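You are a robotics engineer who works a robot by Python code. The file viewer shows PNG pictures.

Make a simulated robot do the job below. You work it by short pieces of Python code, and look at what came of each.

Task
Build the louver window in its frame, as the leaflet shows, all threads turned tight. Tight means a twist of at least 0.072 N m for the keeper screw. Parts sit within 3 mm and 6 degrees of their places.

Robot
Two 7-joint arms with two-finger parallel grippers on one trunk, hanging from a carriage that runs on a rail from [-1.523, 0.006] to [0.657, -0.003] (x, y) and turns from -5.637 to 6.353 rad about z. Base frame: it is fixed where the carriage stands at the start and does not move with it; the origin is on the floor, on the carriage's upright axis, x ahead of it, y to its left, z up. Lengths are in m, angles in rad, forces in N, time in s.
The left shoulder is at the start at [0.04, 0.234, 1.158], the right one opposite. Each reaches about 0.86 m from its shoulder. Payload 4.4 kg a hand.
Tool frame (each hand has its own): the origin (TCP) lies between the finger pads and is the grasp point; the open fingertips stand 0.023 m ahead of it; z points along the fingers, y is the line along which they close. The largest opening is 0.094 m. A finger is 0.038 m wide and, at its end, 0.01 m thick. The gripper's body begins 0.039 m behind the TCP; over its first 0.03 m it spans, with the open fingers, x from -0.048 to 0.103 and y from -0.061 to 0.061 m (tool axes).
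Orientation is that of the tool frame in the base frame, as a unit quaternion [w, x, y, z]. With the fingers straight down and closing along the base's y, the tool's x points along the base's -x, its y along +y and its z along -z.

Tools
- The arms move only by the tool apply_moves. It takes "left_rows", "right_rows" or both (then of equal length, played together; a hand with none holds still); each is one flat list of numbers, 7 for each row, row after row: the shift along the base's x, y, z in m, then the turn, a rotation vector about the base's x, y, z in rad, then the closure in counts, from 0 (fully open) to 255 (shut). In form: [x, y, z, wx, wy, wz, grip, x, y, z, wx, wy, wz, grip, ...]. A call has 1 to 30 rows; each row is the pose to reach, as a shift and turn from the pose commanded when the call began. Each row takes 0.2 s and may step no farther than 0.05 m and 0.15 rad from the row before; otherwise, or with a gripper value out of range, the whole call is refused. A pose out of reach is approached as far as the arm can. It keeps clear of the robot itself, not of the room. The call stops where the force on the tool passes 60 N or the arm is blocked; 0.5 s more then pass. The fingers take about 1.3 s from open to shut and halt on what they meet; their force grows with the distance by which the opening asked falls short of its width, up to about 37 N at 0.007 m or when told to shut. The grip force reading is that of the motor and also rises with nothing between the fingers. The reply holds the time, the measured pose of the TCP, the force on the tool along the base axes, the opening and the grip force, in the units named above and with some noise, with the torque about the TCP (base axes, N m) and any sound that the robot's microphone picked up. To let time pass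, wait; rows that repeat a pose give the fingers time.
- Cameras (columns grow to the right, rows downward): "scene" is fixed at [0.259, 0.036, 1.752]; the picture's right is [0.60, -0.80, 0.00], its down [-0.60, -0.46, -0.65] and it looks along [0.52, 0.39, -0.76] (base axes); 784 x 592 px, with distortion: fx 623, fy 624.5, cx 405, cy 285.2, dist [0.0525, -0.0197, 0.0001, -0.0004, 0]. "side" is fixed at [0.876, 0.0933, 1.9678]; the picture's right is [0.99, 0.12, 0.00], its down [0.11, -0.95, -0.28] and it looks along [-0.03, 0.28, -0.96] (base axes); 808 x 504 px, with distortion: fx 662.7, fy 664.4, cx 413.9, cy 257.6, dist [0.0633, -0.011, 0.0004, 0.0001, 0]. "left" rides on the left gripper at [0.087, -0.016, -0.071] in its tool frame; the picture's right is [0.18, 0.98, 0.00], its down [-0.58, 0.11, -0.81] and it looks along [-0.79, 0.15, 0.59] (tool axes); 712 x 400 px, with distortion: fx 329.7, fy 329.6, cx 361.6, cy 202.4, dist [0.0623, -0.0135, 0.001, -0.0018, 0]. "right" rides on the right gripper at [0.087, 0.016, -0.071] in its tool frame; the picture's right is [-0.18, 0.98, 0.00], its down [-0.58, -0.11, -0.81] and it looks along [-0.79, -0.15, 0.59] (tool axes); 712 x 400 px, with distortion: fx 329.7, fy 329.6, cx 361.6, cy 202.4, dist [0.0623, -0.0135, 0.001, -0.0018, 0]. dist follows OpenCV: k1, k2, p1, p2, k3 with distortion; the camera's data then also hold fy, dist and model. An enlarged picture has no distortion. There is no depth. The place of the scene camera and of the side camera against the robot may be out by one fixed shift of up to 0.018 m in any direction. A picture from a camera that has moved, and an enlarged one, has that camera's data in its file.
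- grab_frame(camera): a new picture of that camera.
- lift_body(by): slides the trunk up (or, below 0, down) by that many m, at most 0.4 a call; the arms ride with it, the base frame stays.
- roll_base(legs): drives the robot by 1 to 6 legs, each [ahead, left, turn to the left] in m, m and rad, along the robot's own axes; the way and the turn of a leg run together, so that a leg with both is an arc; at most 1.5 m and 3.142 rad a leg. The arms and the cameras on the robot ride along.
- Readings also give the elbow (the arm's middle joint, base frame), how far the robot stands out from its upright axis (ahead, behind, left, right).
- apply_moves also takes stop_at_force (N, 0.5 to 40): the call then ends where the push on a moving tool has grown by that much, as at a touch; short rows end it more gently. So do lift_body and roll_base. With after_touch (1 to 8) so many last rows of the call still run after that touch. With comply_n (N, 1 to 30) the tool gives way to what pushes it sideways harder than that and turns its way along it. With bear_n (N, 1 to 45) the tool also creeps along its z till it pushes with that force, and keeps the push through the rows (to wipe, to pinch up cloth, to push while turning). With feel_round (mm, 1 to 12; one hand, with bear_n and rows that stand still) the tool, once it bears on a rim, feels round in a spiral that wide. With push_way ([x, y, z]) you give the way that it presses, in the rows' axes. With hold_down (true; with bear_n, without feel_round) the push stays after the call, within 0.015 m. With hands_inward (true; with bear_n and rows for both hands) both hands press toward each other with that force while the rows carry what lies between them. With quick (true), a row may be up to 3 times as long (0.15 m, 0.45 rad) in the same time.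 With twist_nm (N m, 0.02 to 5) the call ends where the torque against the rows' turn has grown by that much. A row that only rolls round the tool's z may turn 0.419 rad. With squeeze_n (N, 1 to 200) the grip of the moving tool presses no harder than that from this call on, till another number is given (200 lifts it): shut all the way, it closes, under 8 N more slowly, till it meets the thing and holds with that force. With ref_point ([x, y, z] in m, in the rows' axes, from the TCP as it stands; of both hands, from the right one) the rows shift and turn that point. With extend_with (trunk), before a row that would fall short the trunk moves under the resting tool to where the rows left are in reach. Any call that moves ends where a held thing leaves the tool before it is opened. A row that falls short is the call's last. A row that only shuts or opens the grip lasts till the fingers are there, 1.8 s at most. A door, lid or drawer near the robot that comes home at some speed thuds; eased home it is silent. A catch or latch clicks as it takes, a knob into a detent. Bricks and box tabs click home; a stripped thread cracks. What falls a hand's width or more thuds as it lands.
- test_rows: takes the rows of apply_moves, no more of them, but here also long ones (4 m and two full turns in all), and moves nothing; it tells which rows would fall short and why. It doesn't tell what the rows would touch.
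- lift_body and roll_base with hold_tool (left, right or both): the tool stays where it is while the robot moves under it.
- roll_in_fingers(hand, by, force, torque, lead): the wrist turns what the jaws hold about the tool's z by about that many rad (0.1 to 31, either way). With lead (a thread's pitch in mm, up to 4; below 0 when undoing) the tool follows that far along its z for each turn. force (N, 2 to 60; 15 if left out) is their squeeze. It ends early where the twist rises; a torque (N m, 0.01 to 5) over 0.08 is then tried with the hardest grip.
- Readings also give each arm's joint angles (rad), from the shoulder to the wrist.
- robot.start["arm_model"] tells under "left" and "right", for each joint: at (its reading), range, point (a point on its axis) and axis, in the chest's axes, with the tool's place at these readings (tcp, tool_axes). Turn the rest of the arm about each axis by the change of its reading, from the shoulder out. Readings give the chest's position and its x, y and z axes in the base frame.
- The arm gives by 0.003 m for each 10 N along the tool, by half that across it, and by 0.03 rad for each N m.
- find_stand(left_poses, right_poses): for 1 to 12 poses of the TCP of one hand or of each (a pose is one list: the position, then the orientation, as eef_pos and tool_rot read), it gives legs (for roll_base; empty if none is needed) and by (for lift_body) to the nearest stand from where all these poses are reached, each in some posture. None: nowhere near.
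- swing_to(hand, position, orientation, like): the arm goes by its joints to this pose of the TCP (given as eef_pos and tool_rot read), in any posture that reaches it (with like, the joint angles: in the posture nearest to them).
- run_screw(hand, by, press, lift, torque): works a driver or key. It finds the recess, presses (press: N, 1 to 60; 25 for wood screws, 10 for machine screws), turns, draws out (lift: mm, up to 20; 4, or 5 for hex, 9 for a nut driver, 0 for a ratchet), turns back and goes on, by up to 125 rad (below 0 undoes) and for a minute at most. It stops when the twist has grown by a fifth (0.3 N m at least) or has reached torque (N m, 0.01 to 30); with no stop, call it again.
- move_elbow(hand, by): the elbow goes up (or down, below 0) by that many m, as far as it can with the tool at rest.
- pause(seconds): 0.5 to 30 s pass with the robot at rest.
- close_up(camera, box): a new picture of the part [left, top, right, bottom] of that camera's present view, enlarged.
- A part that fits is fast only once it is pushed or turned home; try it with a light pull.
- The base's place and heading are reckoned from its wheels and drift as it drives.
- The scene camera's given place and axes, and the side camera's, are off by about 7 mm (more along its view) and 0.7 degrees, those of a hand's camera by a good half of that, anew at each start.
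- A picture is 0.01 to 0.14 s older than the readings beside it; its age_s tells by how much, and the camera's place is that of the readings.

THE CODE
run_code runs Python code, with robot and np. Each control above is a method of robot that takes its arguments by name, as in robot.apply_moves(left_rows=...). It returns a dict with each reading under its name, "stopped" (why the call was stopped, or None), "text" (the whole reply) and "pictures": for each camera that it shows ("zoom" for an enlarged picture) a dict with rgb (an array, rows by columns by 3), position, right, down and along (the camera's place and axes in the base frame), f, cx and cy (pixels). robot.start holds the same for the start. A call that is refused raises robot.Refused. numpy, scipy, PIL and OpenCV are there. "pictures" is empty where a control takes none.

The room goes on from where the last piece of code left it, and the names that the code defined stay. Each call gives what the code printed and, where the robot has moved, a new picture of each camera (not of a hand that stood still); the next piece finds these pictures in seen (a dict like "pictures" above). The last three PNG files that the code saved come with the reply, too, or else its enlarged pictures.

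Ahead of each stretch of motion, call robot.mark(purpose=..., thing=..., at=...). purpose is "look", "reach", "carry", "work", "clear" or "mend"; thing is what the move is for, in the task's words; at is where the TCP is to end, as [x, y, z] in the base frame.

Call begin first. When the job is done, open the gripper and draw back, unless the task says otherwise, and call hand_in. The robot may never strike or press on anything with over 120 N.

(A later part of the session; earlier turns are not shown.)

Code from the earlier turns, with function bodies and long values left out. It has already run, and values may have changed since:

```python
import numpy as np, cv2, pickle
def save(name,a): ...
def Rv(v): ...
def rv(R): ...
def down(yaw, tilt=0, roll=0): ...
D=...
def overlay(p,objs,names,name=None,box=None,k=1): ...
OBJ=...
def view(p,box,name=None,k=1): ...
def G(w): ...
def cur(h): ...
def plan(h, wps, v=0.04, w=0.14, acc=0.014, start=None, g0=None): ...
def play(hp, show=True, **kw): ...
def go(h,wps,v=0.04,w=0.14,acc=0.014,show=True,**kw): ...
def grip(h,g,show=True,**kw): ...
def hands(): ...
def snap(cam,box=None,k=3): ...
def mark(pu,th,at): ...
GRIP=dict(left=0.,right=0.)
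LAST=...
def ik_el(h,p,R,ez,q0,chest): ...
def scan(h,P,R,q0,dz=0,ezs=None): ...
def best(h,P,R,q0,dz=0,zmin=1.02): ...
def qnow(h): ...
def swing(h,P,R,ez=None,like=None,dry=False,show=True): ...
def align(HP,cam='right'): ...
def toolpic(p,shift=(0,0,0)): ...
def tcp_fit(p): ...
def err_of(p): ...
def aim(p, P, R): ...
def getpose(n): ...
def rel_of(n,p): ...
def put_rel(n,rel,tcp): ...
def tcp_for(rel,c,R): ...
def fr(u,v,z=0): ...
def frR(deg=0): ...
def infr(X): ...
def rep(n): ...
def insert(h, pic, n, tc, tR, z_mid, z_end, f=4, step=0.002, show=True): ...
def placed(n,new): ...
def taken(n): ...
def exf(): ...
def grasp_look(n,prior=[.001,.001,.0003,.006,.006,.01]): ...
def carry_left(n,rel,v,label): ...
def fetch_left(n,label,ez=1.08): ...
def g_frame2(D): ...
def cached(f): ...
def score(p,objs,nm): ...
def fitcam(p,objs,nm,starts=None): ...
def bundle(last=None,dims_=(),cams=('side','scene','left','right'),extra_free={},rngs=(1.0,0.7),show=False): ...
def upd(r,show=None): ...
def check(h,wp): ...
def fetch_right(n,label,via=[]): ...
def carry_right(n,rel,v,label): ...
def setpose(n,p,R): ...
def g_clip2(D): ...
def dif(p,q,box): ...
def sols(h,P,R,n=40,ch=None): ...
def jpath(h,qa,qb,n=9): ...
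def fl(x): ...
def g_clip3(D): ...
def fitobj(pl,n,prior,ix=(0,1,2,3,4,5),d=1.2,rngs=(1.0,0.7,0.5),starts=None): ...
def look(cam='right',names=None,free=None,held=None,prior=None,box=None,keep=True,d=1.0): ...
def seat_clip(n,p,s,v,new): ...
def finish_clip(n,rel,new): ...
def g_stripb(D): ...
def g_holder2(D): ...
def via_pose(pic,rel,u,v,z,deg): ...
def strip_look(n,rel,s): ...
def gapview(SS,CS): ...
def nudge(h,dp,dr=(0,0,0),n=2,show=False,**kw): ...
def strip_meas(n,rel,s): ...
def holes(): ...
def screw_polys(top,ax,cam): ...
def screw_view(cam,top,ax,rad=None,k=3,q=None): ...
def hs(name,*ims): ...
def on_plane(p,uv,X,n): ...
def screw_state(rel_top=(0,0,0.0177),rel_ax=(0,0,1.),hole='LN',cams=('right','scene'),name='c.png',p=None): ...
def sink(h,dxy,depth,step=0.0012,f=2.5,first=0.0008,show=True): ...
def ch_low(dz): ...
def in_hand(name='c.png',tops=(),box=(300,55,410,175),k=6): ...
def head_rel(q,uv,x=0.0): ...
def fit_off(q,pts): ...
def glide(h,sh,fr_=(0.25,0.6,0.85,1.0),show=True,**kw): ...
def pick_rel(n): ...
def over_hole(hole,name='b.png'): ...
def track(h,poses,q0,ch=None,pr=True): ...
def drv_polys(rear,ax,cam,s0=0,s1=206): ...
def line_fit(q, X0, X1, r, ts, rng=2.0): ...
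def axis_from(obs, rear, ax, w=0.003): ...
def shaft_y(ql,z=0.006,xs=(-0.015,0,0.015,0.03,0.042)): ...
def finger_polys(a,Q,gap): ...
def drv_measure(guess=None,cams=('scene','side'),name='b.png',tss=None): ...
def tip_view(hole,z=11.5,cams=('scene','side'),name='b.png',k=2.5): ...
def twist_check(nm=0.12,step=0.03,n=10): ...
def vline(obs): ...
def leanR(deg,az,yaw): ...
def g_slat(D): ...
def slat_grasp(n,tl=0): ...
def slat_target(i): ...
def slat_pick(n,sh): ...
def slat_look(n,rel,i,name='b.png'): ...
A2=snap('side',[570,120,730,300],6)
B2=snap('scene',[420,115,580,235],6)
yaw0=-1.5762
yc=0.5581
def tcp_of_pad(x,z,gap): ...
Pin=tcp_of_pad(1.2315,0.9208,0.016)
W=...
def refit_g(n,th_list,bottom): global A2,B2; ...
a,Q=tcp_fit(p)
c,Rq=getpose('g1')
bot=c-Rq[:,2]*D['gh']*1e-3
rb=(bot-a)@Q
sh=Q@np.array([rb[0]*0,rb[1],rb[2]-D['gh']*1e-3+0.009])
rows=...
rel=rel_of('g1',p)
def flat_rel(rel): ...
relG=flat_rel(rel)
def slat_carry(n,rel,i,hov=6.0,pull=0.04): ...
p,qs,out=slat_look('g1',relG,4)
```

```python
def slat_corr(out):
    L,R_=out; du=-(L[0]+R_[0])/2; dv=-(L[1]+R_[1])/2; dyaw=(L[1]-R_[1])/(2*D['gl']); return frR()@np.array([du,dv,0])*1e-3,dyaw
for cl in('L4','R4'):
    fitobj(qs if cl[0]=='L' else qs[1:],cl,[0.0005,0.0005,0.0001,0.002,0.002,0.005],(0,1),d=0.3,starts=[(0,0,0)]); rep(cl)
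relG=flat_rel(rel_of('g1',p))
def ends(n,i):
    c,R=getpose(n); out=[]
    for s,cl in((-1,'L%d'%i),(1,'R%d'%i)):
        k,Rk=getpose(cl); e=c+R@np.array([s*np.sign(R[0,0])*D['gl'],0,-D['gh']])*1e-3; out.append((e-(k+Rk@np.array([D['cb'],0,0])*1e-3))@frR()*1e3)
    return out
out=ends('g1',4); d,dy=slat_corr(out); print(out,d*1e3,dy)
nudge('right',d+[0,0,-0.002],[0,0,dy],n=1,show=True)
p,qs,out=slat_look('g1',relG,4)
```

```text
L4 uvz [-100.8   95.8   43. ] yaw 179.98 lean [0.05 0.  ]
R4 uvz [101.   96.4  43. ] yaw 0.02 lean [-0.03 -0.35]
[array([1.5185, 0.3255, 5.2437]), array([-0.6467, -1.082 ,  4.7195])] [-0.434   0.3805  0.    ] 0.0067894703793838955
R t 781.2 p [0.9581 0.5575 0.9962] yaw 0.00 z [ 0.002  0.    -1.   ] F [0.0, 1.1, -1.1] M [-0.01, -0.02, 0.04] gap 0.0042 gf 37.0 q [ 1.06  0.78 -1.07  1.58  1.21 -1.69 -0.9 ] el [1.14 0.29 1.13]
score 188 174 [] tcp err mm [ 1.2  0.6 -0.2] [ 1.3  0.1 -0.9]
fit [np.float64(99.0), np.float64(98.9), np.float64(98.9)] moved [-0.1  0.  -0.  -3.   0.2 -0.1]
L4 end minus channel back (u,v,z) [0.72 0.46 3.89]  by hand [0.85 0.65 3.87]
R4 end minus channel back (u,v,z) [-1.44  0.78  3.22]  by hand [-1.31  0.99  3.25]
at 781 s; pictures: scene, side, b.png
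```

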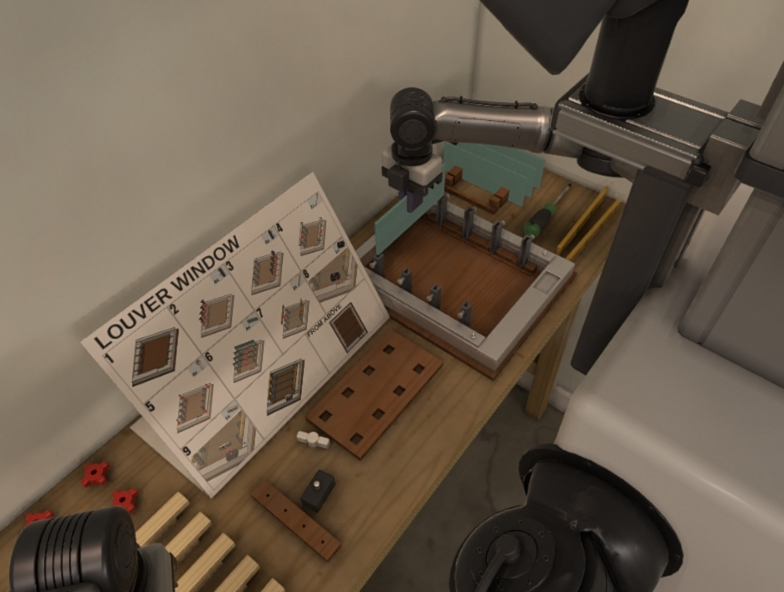

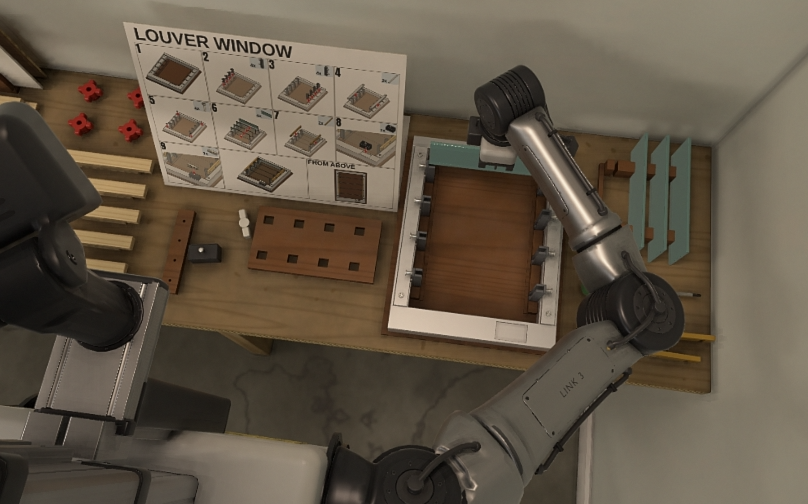

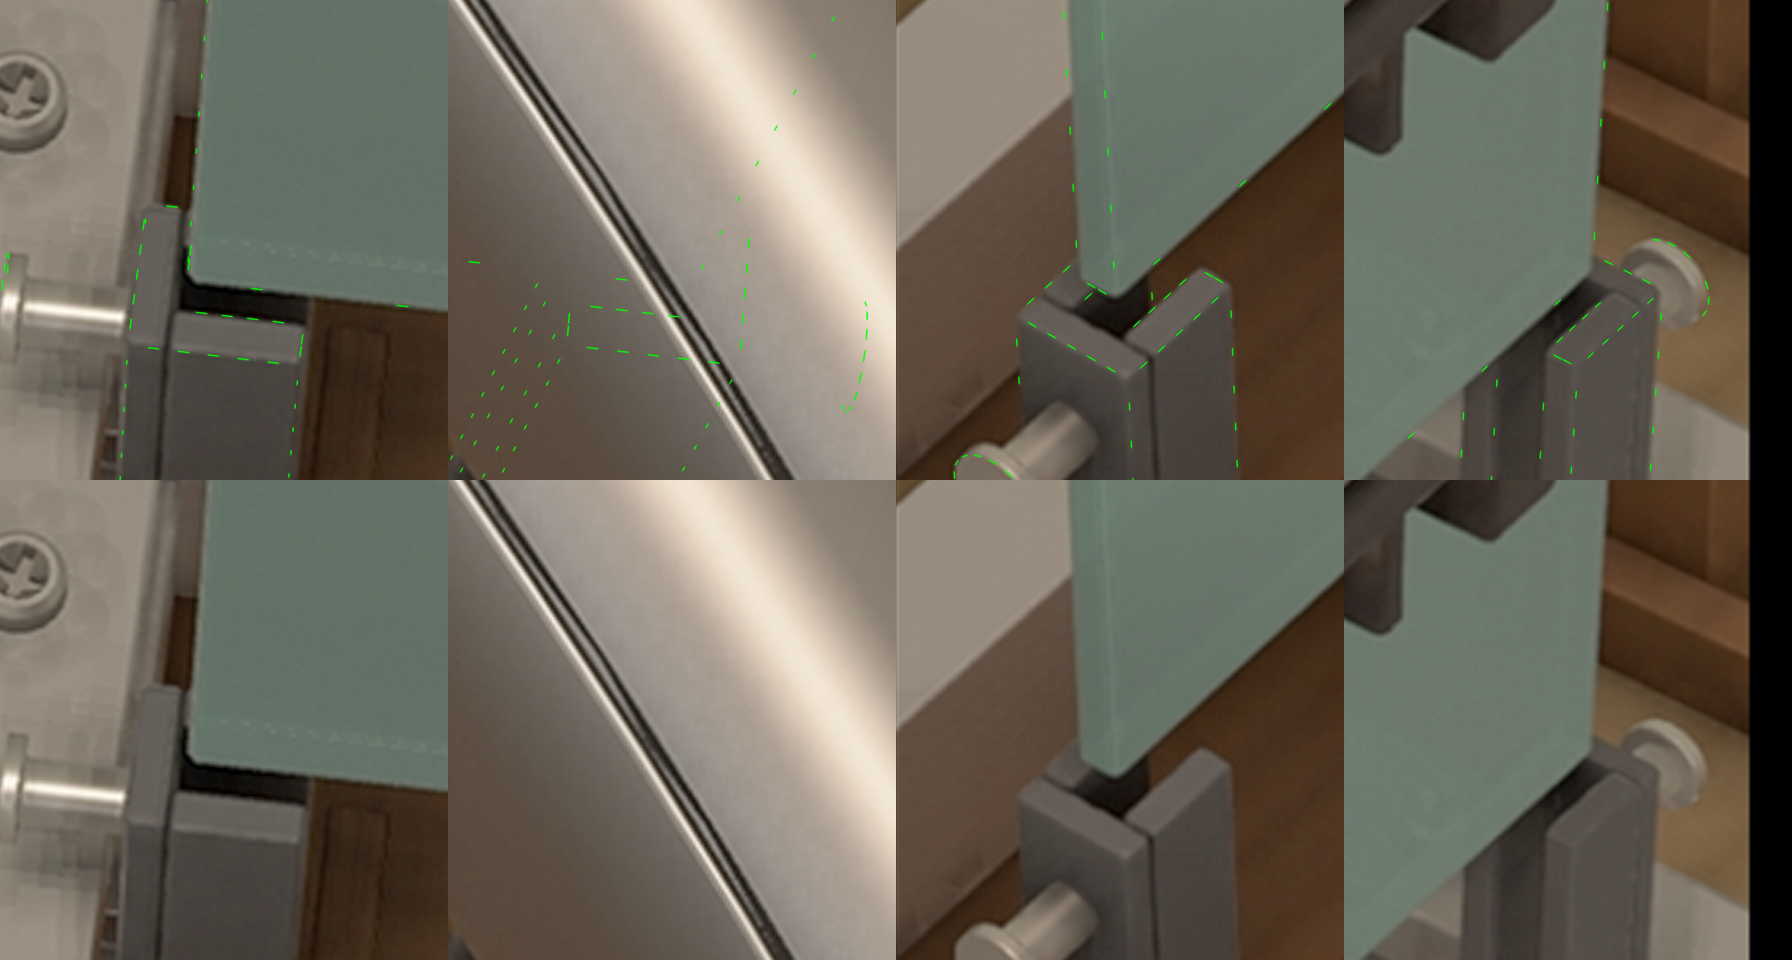

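```python
def slat_sink(dxy,z0,total=None,f=4):
    z=list(np.arange(0.0006,z0+0.003,0.0012)); 
    while z[-1]<z0+0.064: z.append(z[-1]+0.005)
    z=[min(x,z0+0.068) for x in z]; z+=list(np.arange(z[-1]+0.002,z0+0.077,0.002))
    print(len(z)); rows=[]
    for zz in z[:30]: rows+=[float(dxy[0]),float(dxy[1]),-float(zz),0,0,0,255.]
    return upd(robot.apply_moves(right_rows=rows,stop_at_force=f),'right')
r=slat_sink([0.00025,-0.00045],0.0035)
p,qs,out=slat_look('g1',relG,4); rep('g1')
```

```text
23
R t 786.0 p [0.959  0.5583 0.9235] yaw -0.11 z [ 0.008 -0.    -1.   ] F [0.0, -0.8, 0.7] M [-0.01, -0.05, -0.01] gap 0.0042 gf 36.6 q [ 0.96  0.74 -1.1   1.5   1.13 -1.57 -0.94] el [1.13 0.28 1.1 ]
  stopped: stopped in row 22 (right hand): the force on the tool changed by as much as was asked {}
score 72 39 [] tcp err mm [ 0.1 -0.8 -0.8] [ 3.7  1.5 -0.3]
fit [np.float64(66.9), np.float64(66.4), np.float64(66.3)] moved [ 0.2  0.4 -0.2 -5.2  0.7  0.2]
L4 end minus channel back (u,v,z) [  1.18   0.31 -70.  ]  by hand [  0.99   0.35 -69.91]
R4 end minus channel back (u,v,z) [ -0.99   0.42 -69.81]  by hand [ -1.17   0.41 -69.57]
g1 uvz [ 0.1 96.6 49.9] yaw 0.18 lean [-0.06  0.09]
at 786 s; pictures: scene, right, side, b.png
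```

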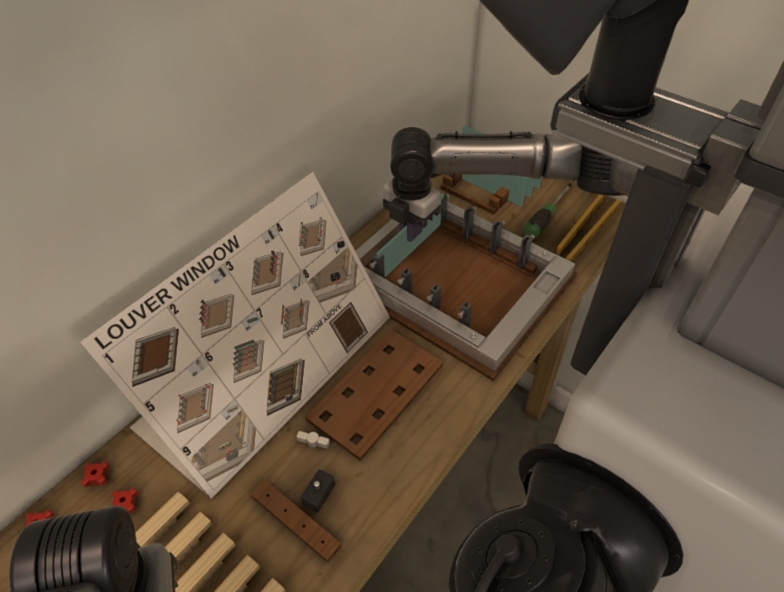

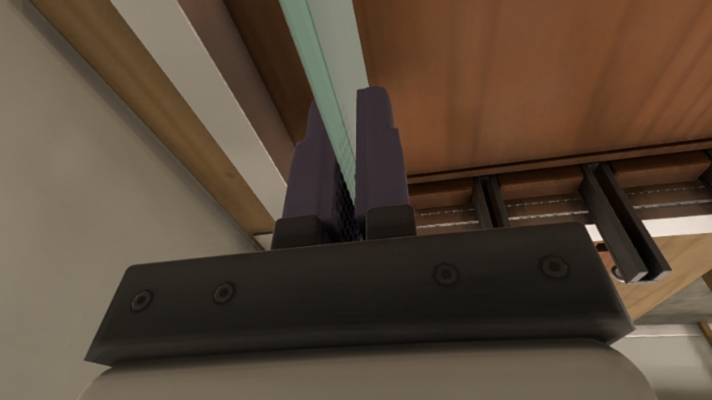

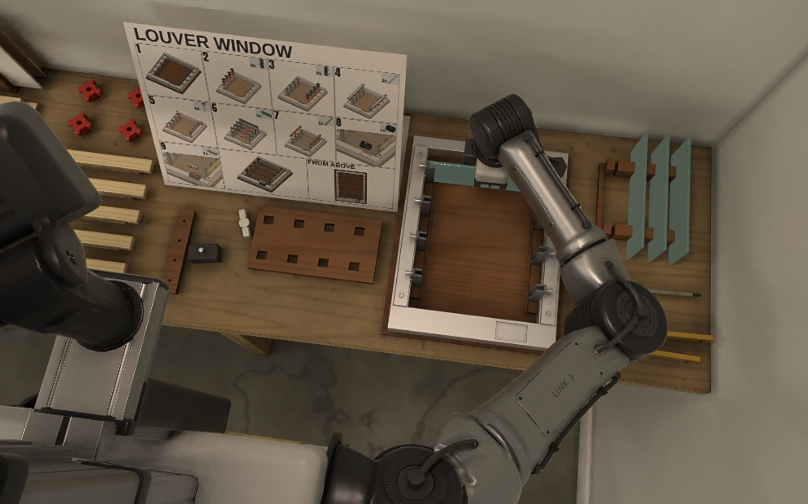

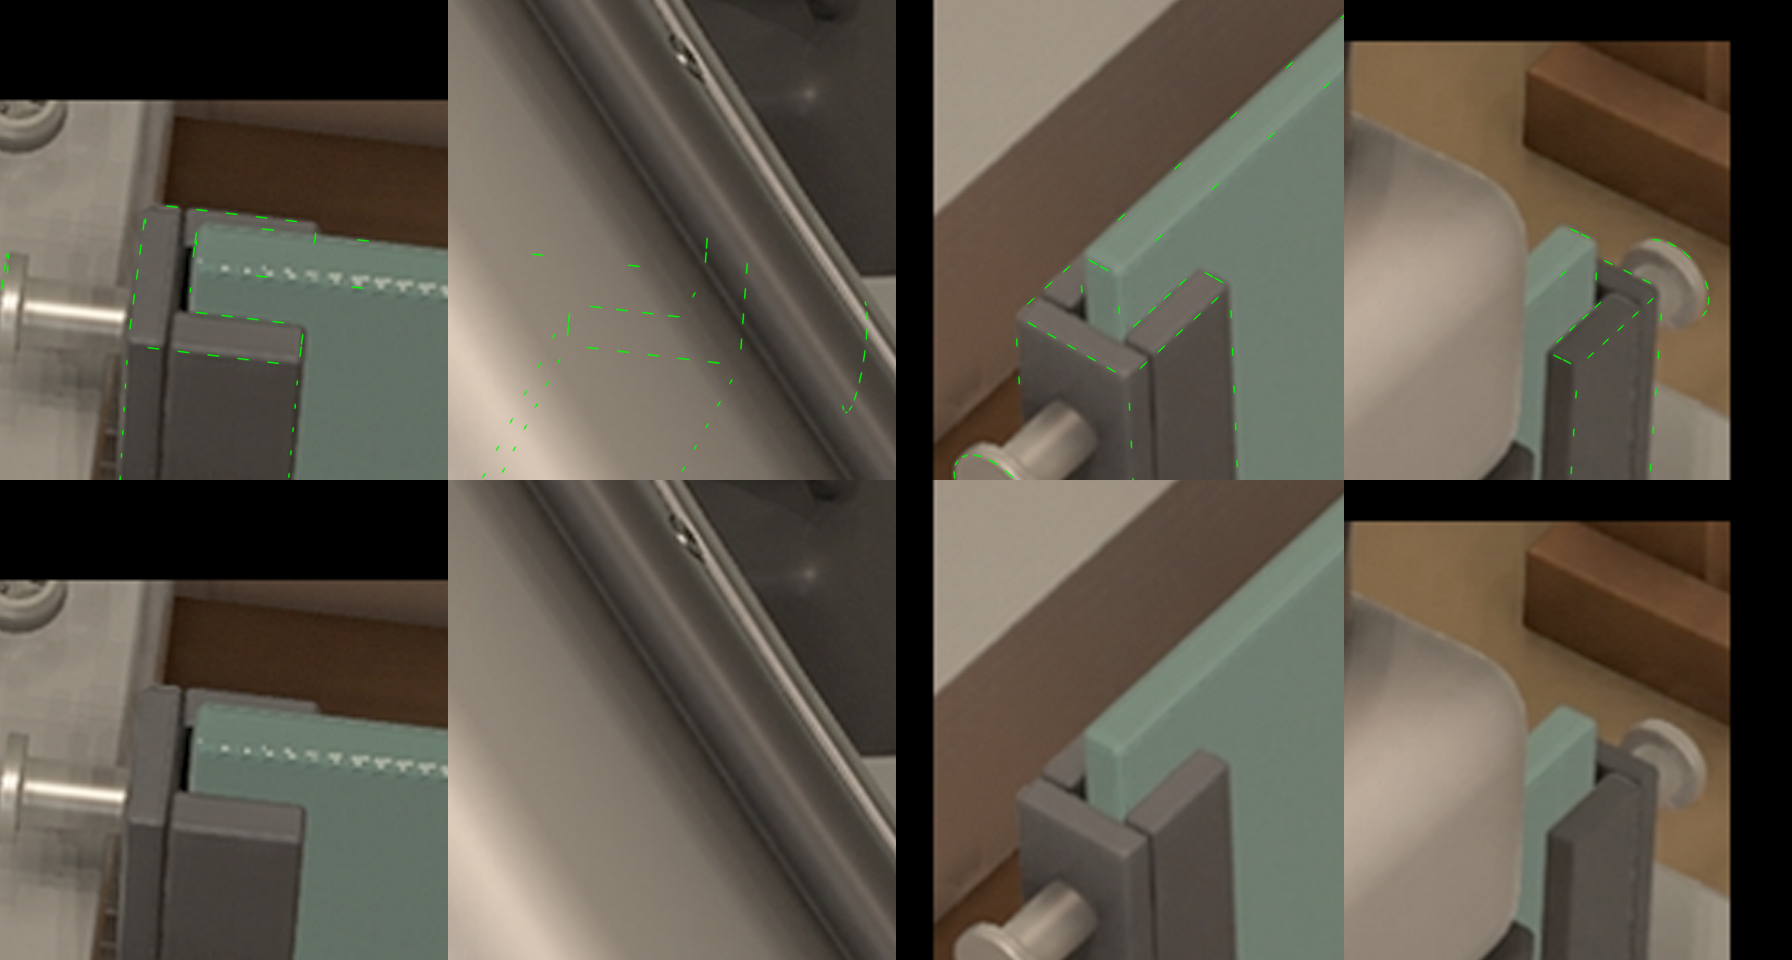

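```python
def next_slat(n,tl=0):
    p0,R0=cur('right'); Pg,Rg=slat_grasp(n,tl); Hh=Pg+[0,0,0.043+0.02*np.sin(np.radians(tl))]
    zc=0.978
    wp=[(np.r_[p0[:2],zc],None,None,0.022,0.025),(np.r_[Hh[:2]+[-0.012,0],zc-0.005],Rg,G(0.018),0.02),(Hh,Rg,G(0.018),0,0.015)]
    check('right',wp+[(Pg,Rg)])
    mark('clear','glass slat',wp[0][0]); grip('right',G(0.018),show=False)
    mark('reach','glass slat',Pg); go('right',wp)
    p=look('right'); a,Q=tcp_fit(p); print('to go',((Pg-a)*1e3).round(1),(rv(Rg@Q.T)*1e3).round(1))
    overlay(p,OBJ,p['names'],'c.png',None,0.7); return Pg,Rg,a,Q
Pg,Rg,a,Q=next_slat('g2')
L7=snap('side',[270,115,400,205],6); save('a.png',view(L7,[0,0,780,540],None,2)['rgb'])
```

```text
R t 790.6 p [1.2204 0.5584 0.9471] yaw -89.92 z [-0.003  0.008 -1.   ] F [0.0, 0.7, -0.7] M [-0.03, 0.01, 0.0] gap 0.0184 gf 0.0 q [ 0.95  0.94 -0.87  1.04  1.18 -1.53 -0.04] el [1.18 0.24 1.13]
score 32 24 [] tcp err mm [ 1.   0.1 -1. ] [-3.1  3.3 -2.9]
to go [  0.1   1.6 -41.7] [-5.4 -6.1 -4. ]
at 791 s; pictures: scene, right, side, c.png, a.png
```

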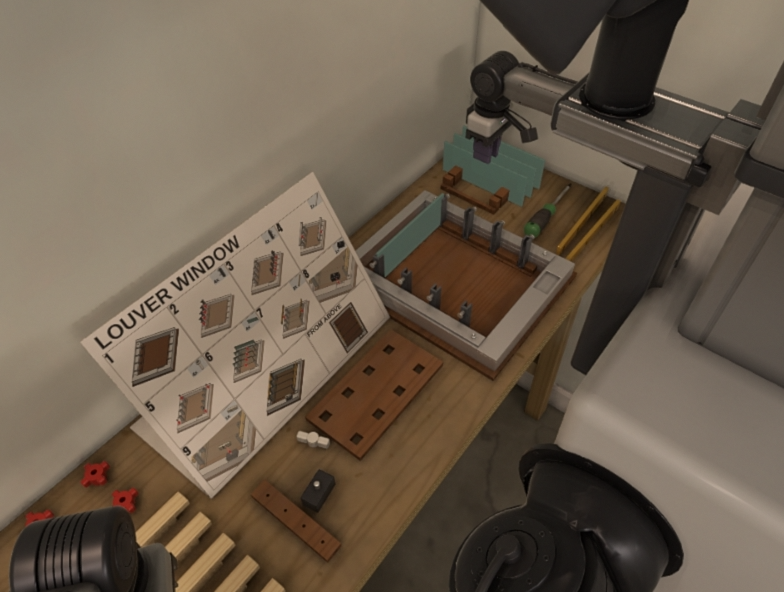

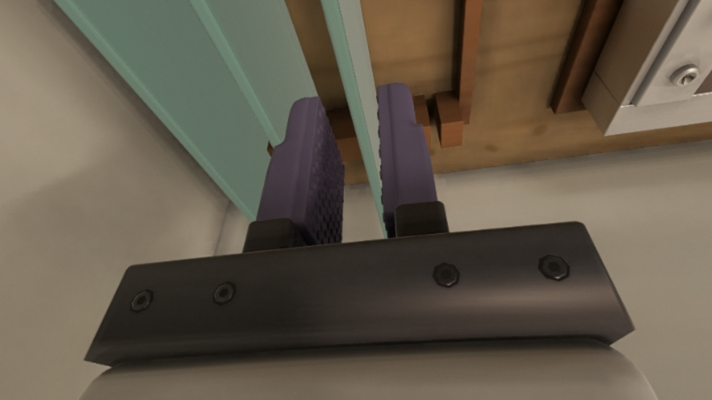

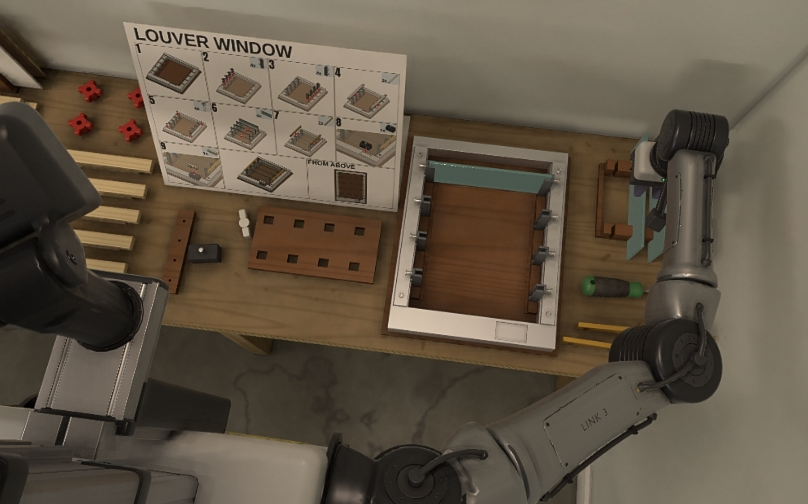

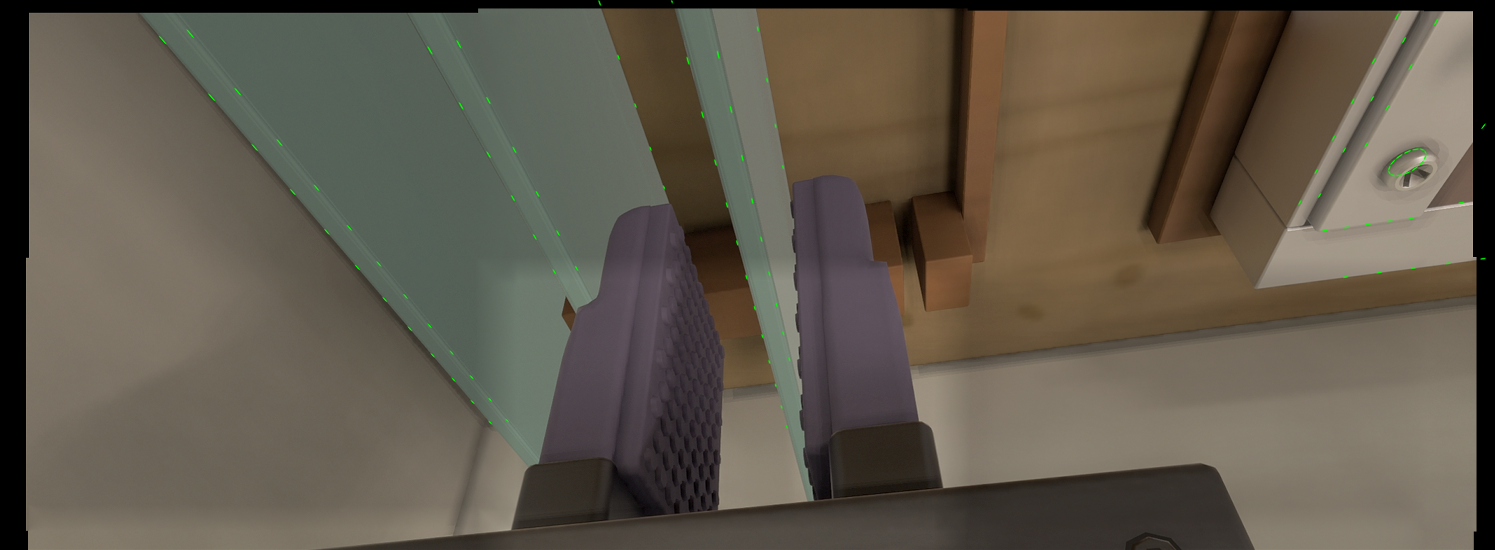

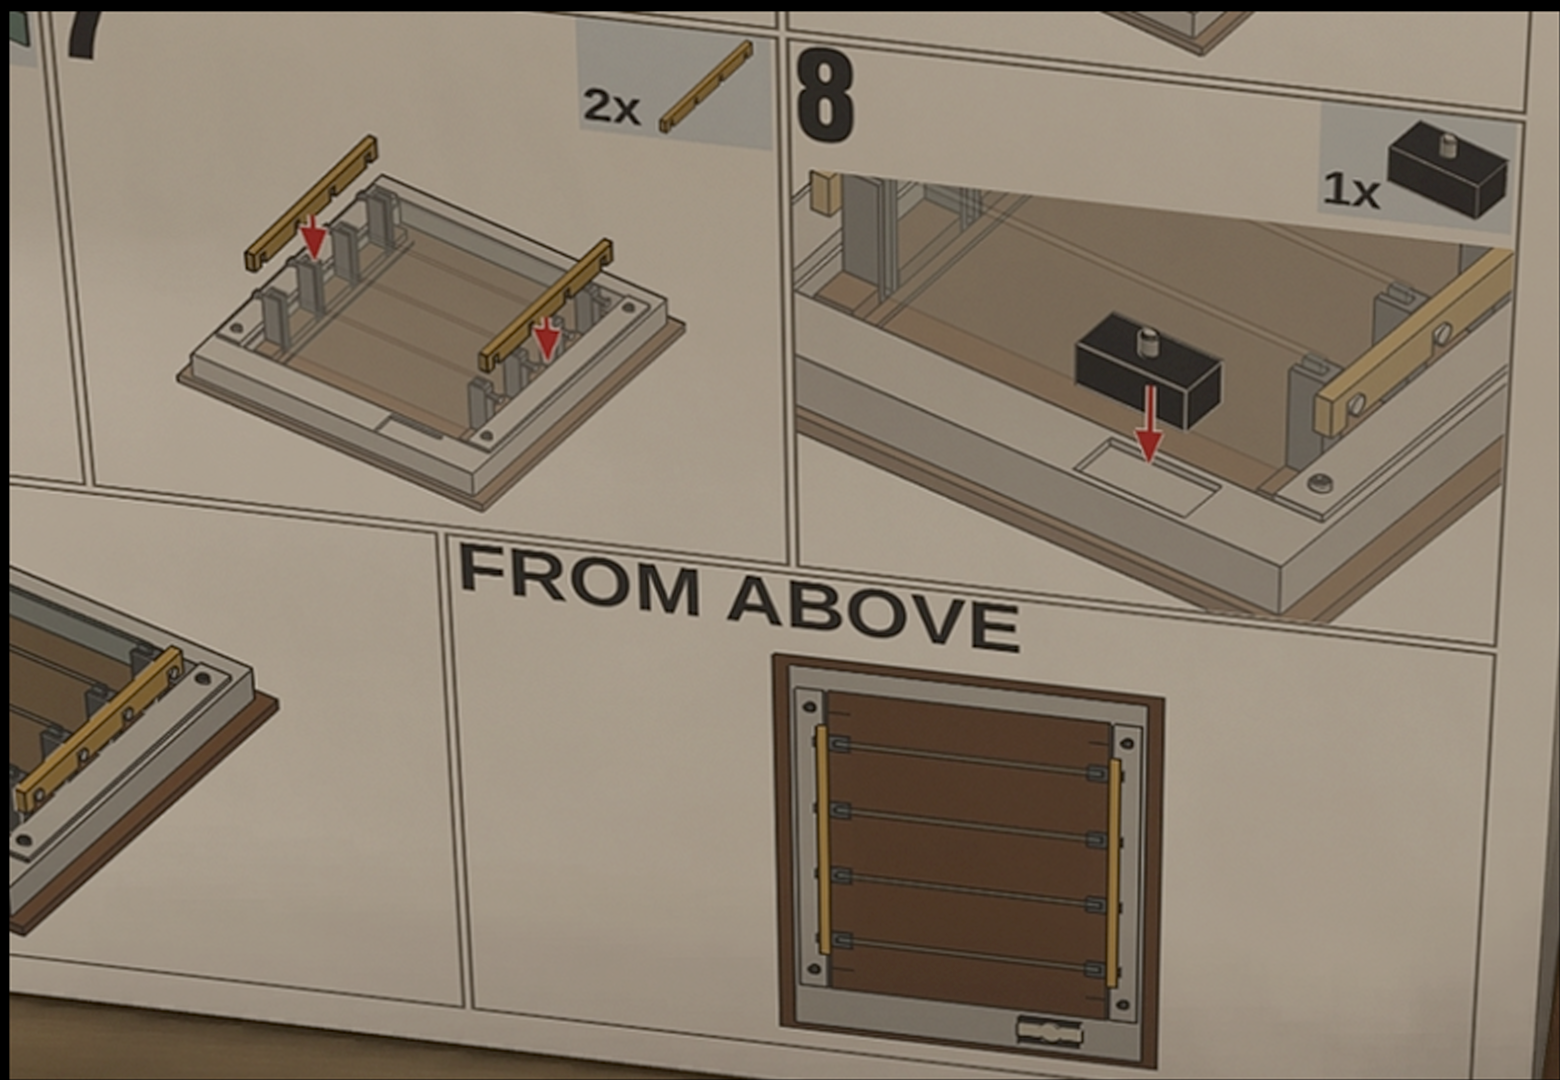

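```python
def slat_pick(n,Pg,Rg,a,Q):
    sh=Pg-a; dr=rv(Rg@Q.T)+np.array([0,0.002,0]); rows=[]
    for t in(0.15,0.42,0.7,0.9,1.0): k=min(1,t*1.6); rows+=[float(sh[0]*k),float(sh[1]*k),float(sh[2]*t),*[float(x) for x in dr*k],float(GRIP['right'])]
    upd(robot.apply_moves(right_rows=rows),'right')
    p=look('right'); rel=rel_of(n,p); print('rel',(rel[0]*1e3).round(1),(rv(rel[1]@np.diag([1,-1,-1.]))*1e3).round(1))
    assert abs(rel[0][1])<0.0016
    grip('right',255,squeeze_n=200)
    assert 0.003<LAST['right_finger_gap']<0.006
    return flat_rel(rel)
relG=slat_pick('g2',Pg,Rg,a,Q)
slat_carry('g2',relG,3,pull=0.035)
p,qs,out=slat_look('g2',relG,3)
```

```text
R t 792.0 p [1.2206 0.5605 0.9056] yaw -90.00 z [ 0.004 -0.001 -1.   ] F [-0.3, 0.7, -0.5] M [0.03, -0.01, 0.02] gap 0.0184 gf 0.0 q [ 0.91  0.88 -0.88  0.94  1.16 -1.46 -0.08] el [1.16 0.24 1.12]
score 18 13 [] tcp err mm [ 1.2 -0.4 -1.3] [-2.1  5.1 -1.2]
rel [ -0.1   0.3 -12. ] [-2.9 -2.7  4.3]
R t 792.8 p [1.2206 0.5606 0.9053] yaw -90.00 z [ 0.001 -0.001 -1.   ] F [0.6, -0.1, 1.1] M [0.01, 0.03, -0.02] gap 0.0049 gf 37.3 q [ 0.91  0.88 -0.87  0.94  1.15 -1.46 -0.08] el [1.16 0.24 1.12]
  stopped: None {'right_mean force': [0.13, 0.07, 0.05]}
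R t 794.8 p [1.2221 0.5608 0.9407] yaw -90.00 z [ 0.004 -0.001 -1.   ] F [-0.2, 0.2, -1.2] M [0.0, 0.0, -0.03] gap 0.0045 gf 37.1 q [ 0.94  0.92 -0.86  1.02  1.16 -1.53 -0.05] el [1.18 0.24 1.13]
ends: x max 1.222 y max 0.665 z [0.883 0.922 0.944 0.944 0.944 0.945 0.945 0.945 0.943 0.931] x [1.222 1.22  1.162 1.094 1.032 0.972 0.92  0.876 0.858 0.855]
R t 799.0 p [0.9575 0.493  0.9948] yaw -0.34 z [-0.002 -0.002 -1.   ] F [0.0, 0.4, -1.6] M [0.02, -0.04, -0.01] gap 0.0045 gf 36.6 q [ 0.97  0.9  -1.04  1.84  1.24 -1.7  -0.77] el [1.17 0.25 1.12]
score 202 88 [] tcp err mm [ 1.   0.3 -0.4] [ 1.1 -0.2 -1.2]
fit [np.float64(82.4), np.float64(81.9), np.float64(81.8)] moved [-0.  -0.1  1.  -1.9  1.3  1.2]
L3 end minus channel back (u,v,z) [0.58 0.23 7.36]  by hand [0.71 0.57 6.28]
R3 end minus channel back (u,v,z) [-2.03 -0.46  6.09]  by hand [-1.9  -0.36  5.26]
at 799 s; pictures: scene, right, side, b.png
```

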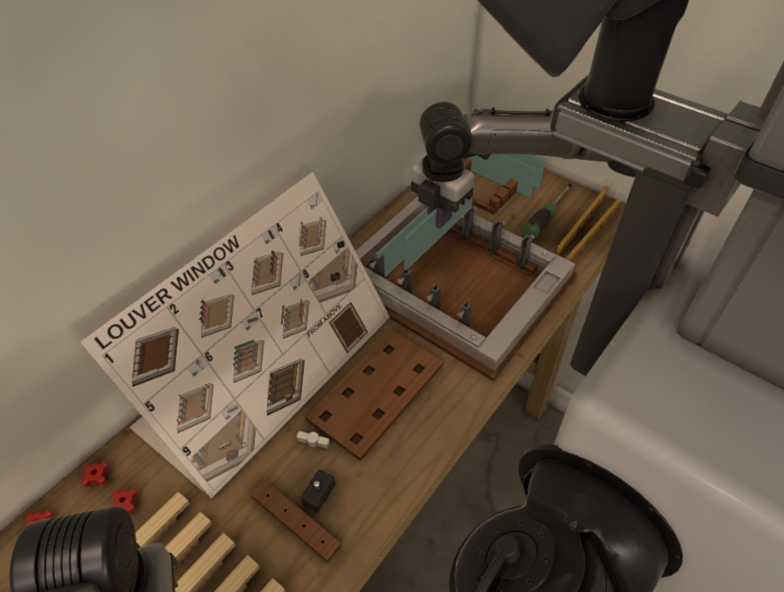

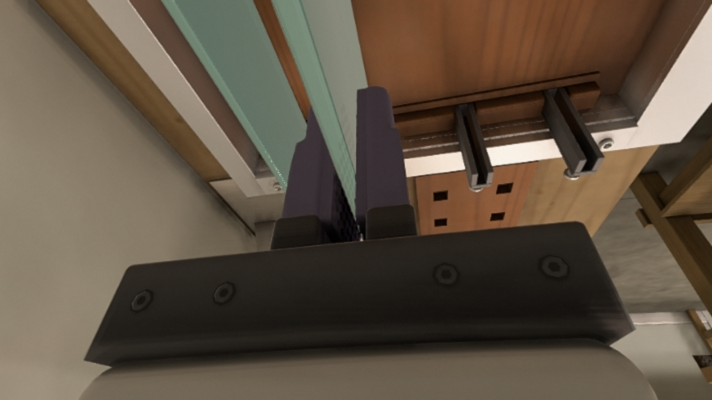

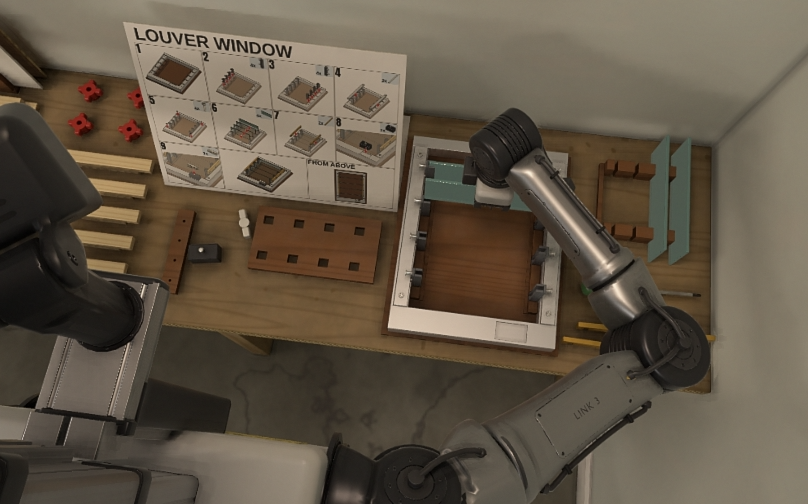

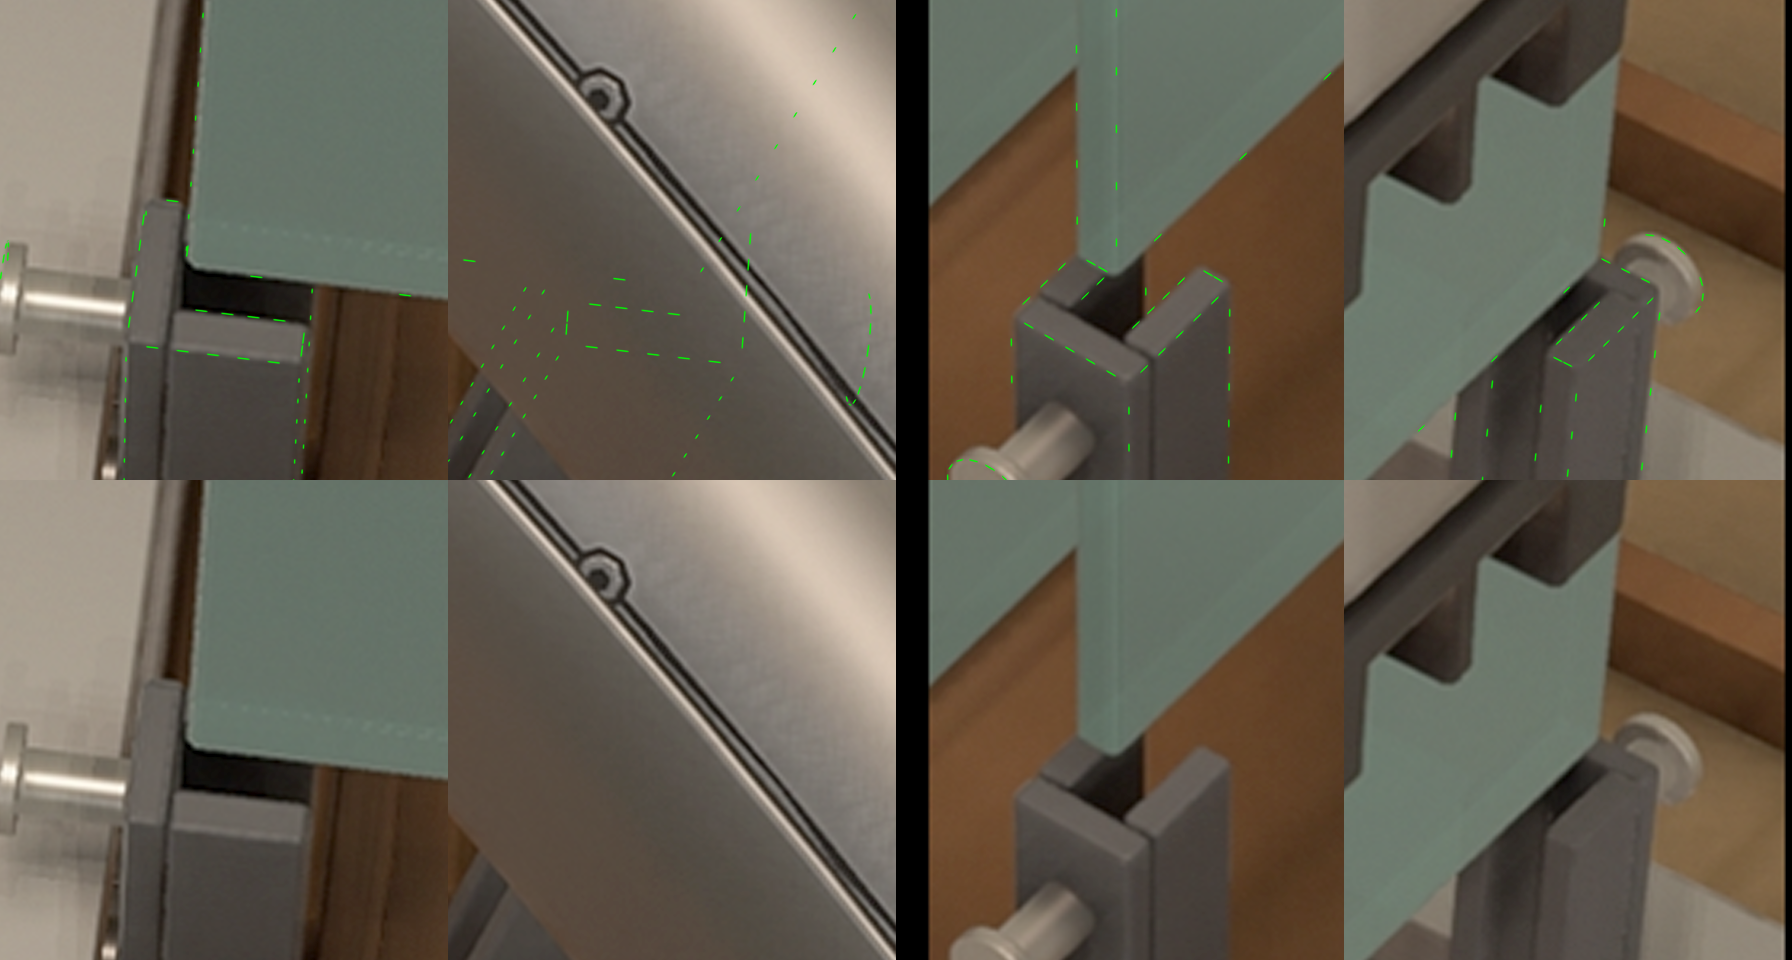

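```python
def slat_sink(dxy,z0,dr=(0,0,0),f=4):
    z=[0.001,0.002]
    while z[-1]<z0+0.002: z.append(z[-1]+(0.002 if z[-1]<z0-0.003 else 0.0012))
    while z[-1]<z0+0.063: z.append(min(z[-1]+0.005,z0+0.067))
    z+=list(np.arange(z[-1]+0.002,z0+0.077,0.002)); rows=[]
    for zz in z[:30]: rows+=[float(dxy[0]),float(dxy[1]),-float(zz),*[float(x) for x in dr],255.]
    return upd(robot.apply_moves(right_rows=rows,stop_at_force=f),'right')
relG=flat_rel(rel_of('g2',p))
r=slat_sink([0.0005,0.0001],0.0065,dr=(0,0,0.002))
p,qs,out=slat_look('g2',relG,3); rep('g2')
```

```text
R t 804.1 p [0.9581 0.4935 0.9193] yaw -0.34 z [-0.002 -0.002 -1.   ] F [0.3, 0.0, -0.8] M [0.0, 0.02, -0.01] gap 0.0045 gf 37.6 q [ 0.87  0.87 -1.08  1.75  1.13 -1.57 -0.81] el [1.16 0.24 1.09]
  stopped: stopped in row 23 (right hand): the force on the tool changed by as much as was asked {}
score 56 31 [] tcp err mm [ 0.6 -0.4 -0.5] [ 2.7 -0.5 -2.2]
fit [np.float64(57.9), np.float64(57.8), np.float64(57.3)] moved [-0.1  0.1 -0.1 -3.3 -0.1  0.6]
L3 end minus channel back (u,v,z) [  0.69   0.33 -68.42]  by hand [  0.76   0.55 -68.3 ]
R3 end minus channel back (u,v,z) [ -1.92  -0.69 -69.62]  by hand [ -1.85  -0.59 -69.52]
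g2 uvz [-0.3 31.9 50.7] yaw -0.14 lean [0.31 0.15]
at 804 s; pictures: scene, right, side, b.png
```

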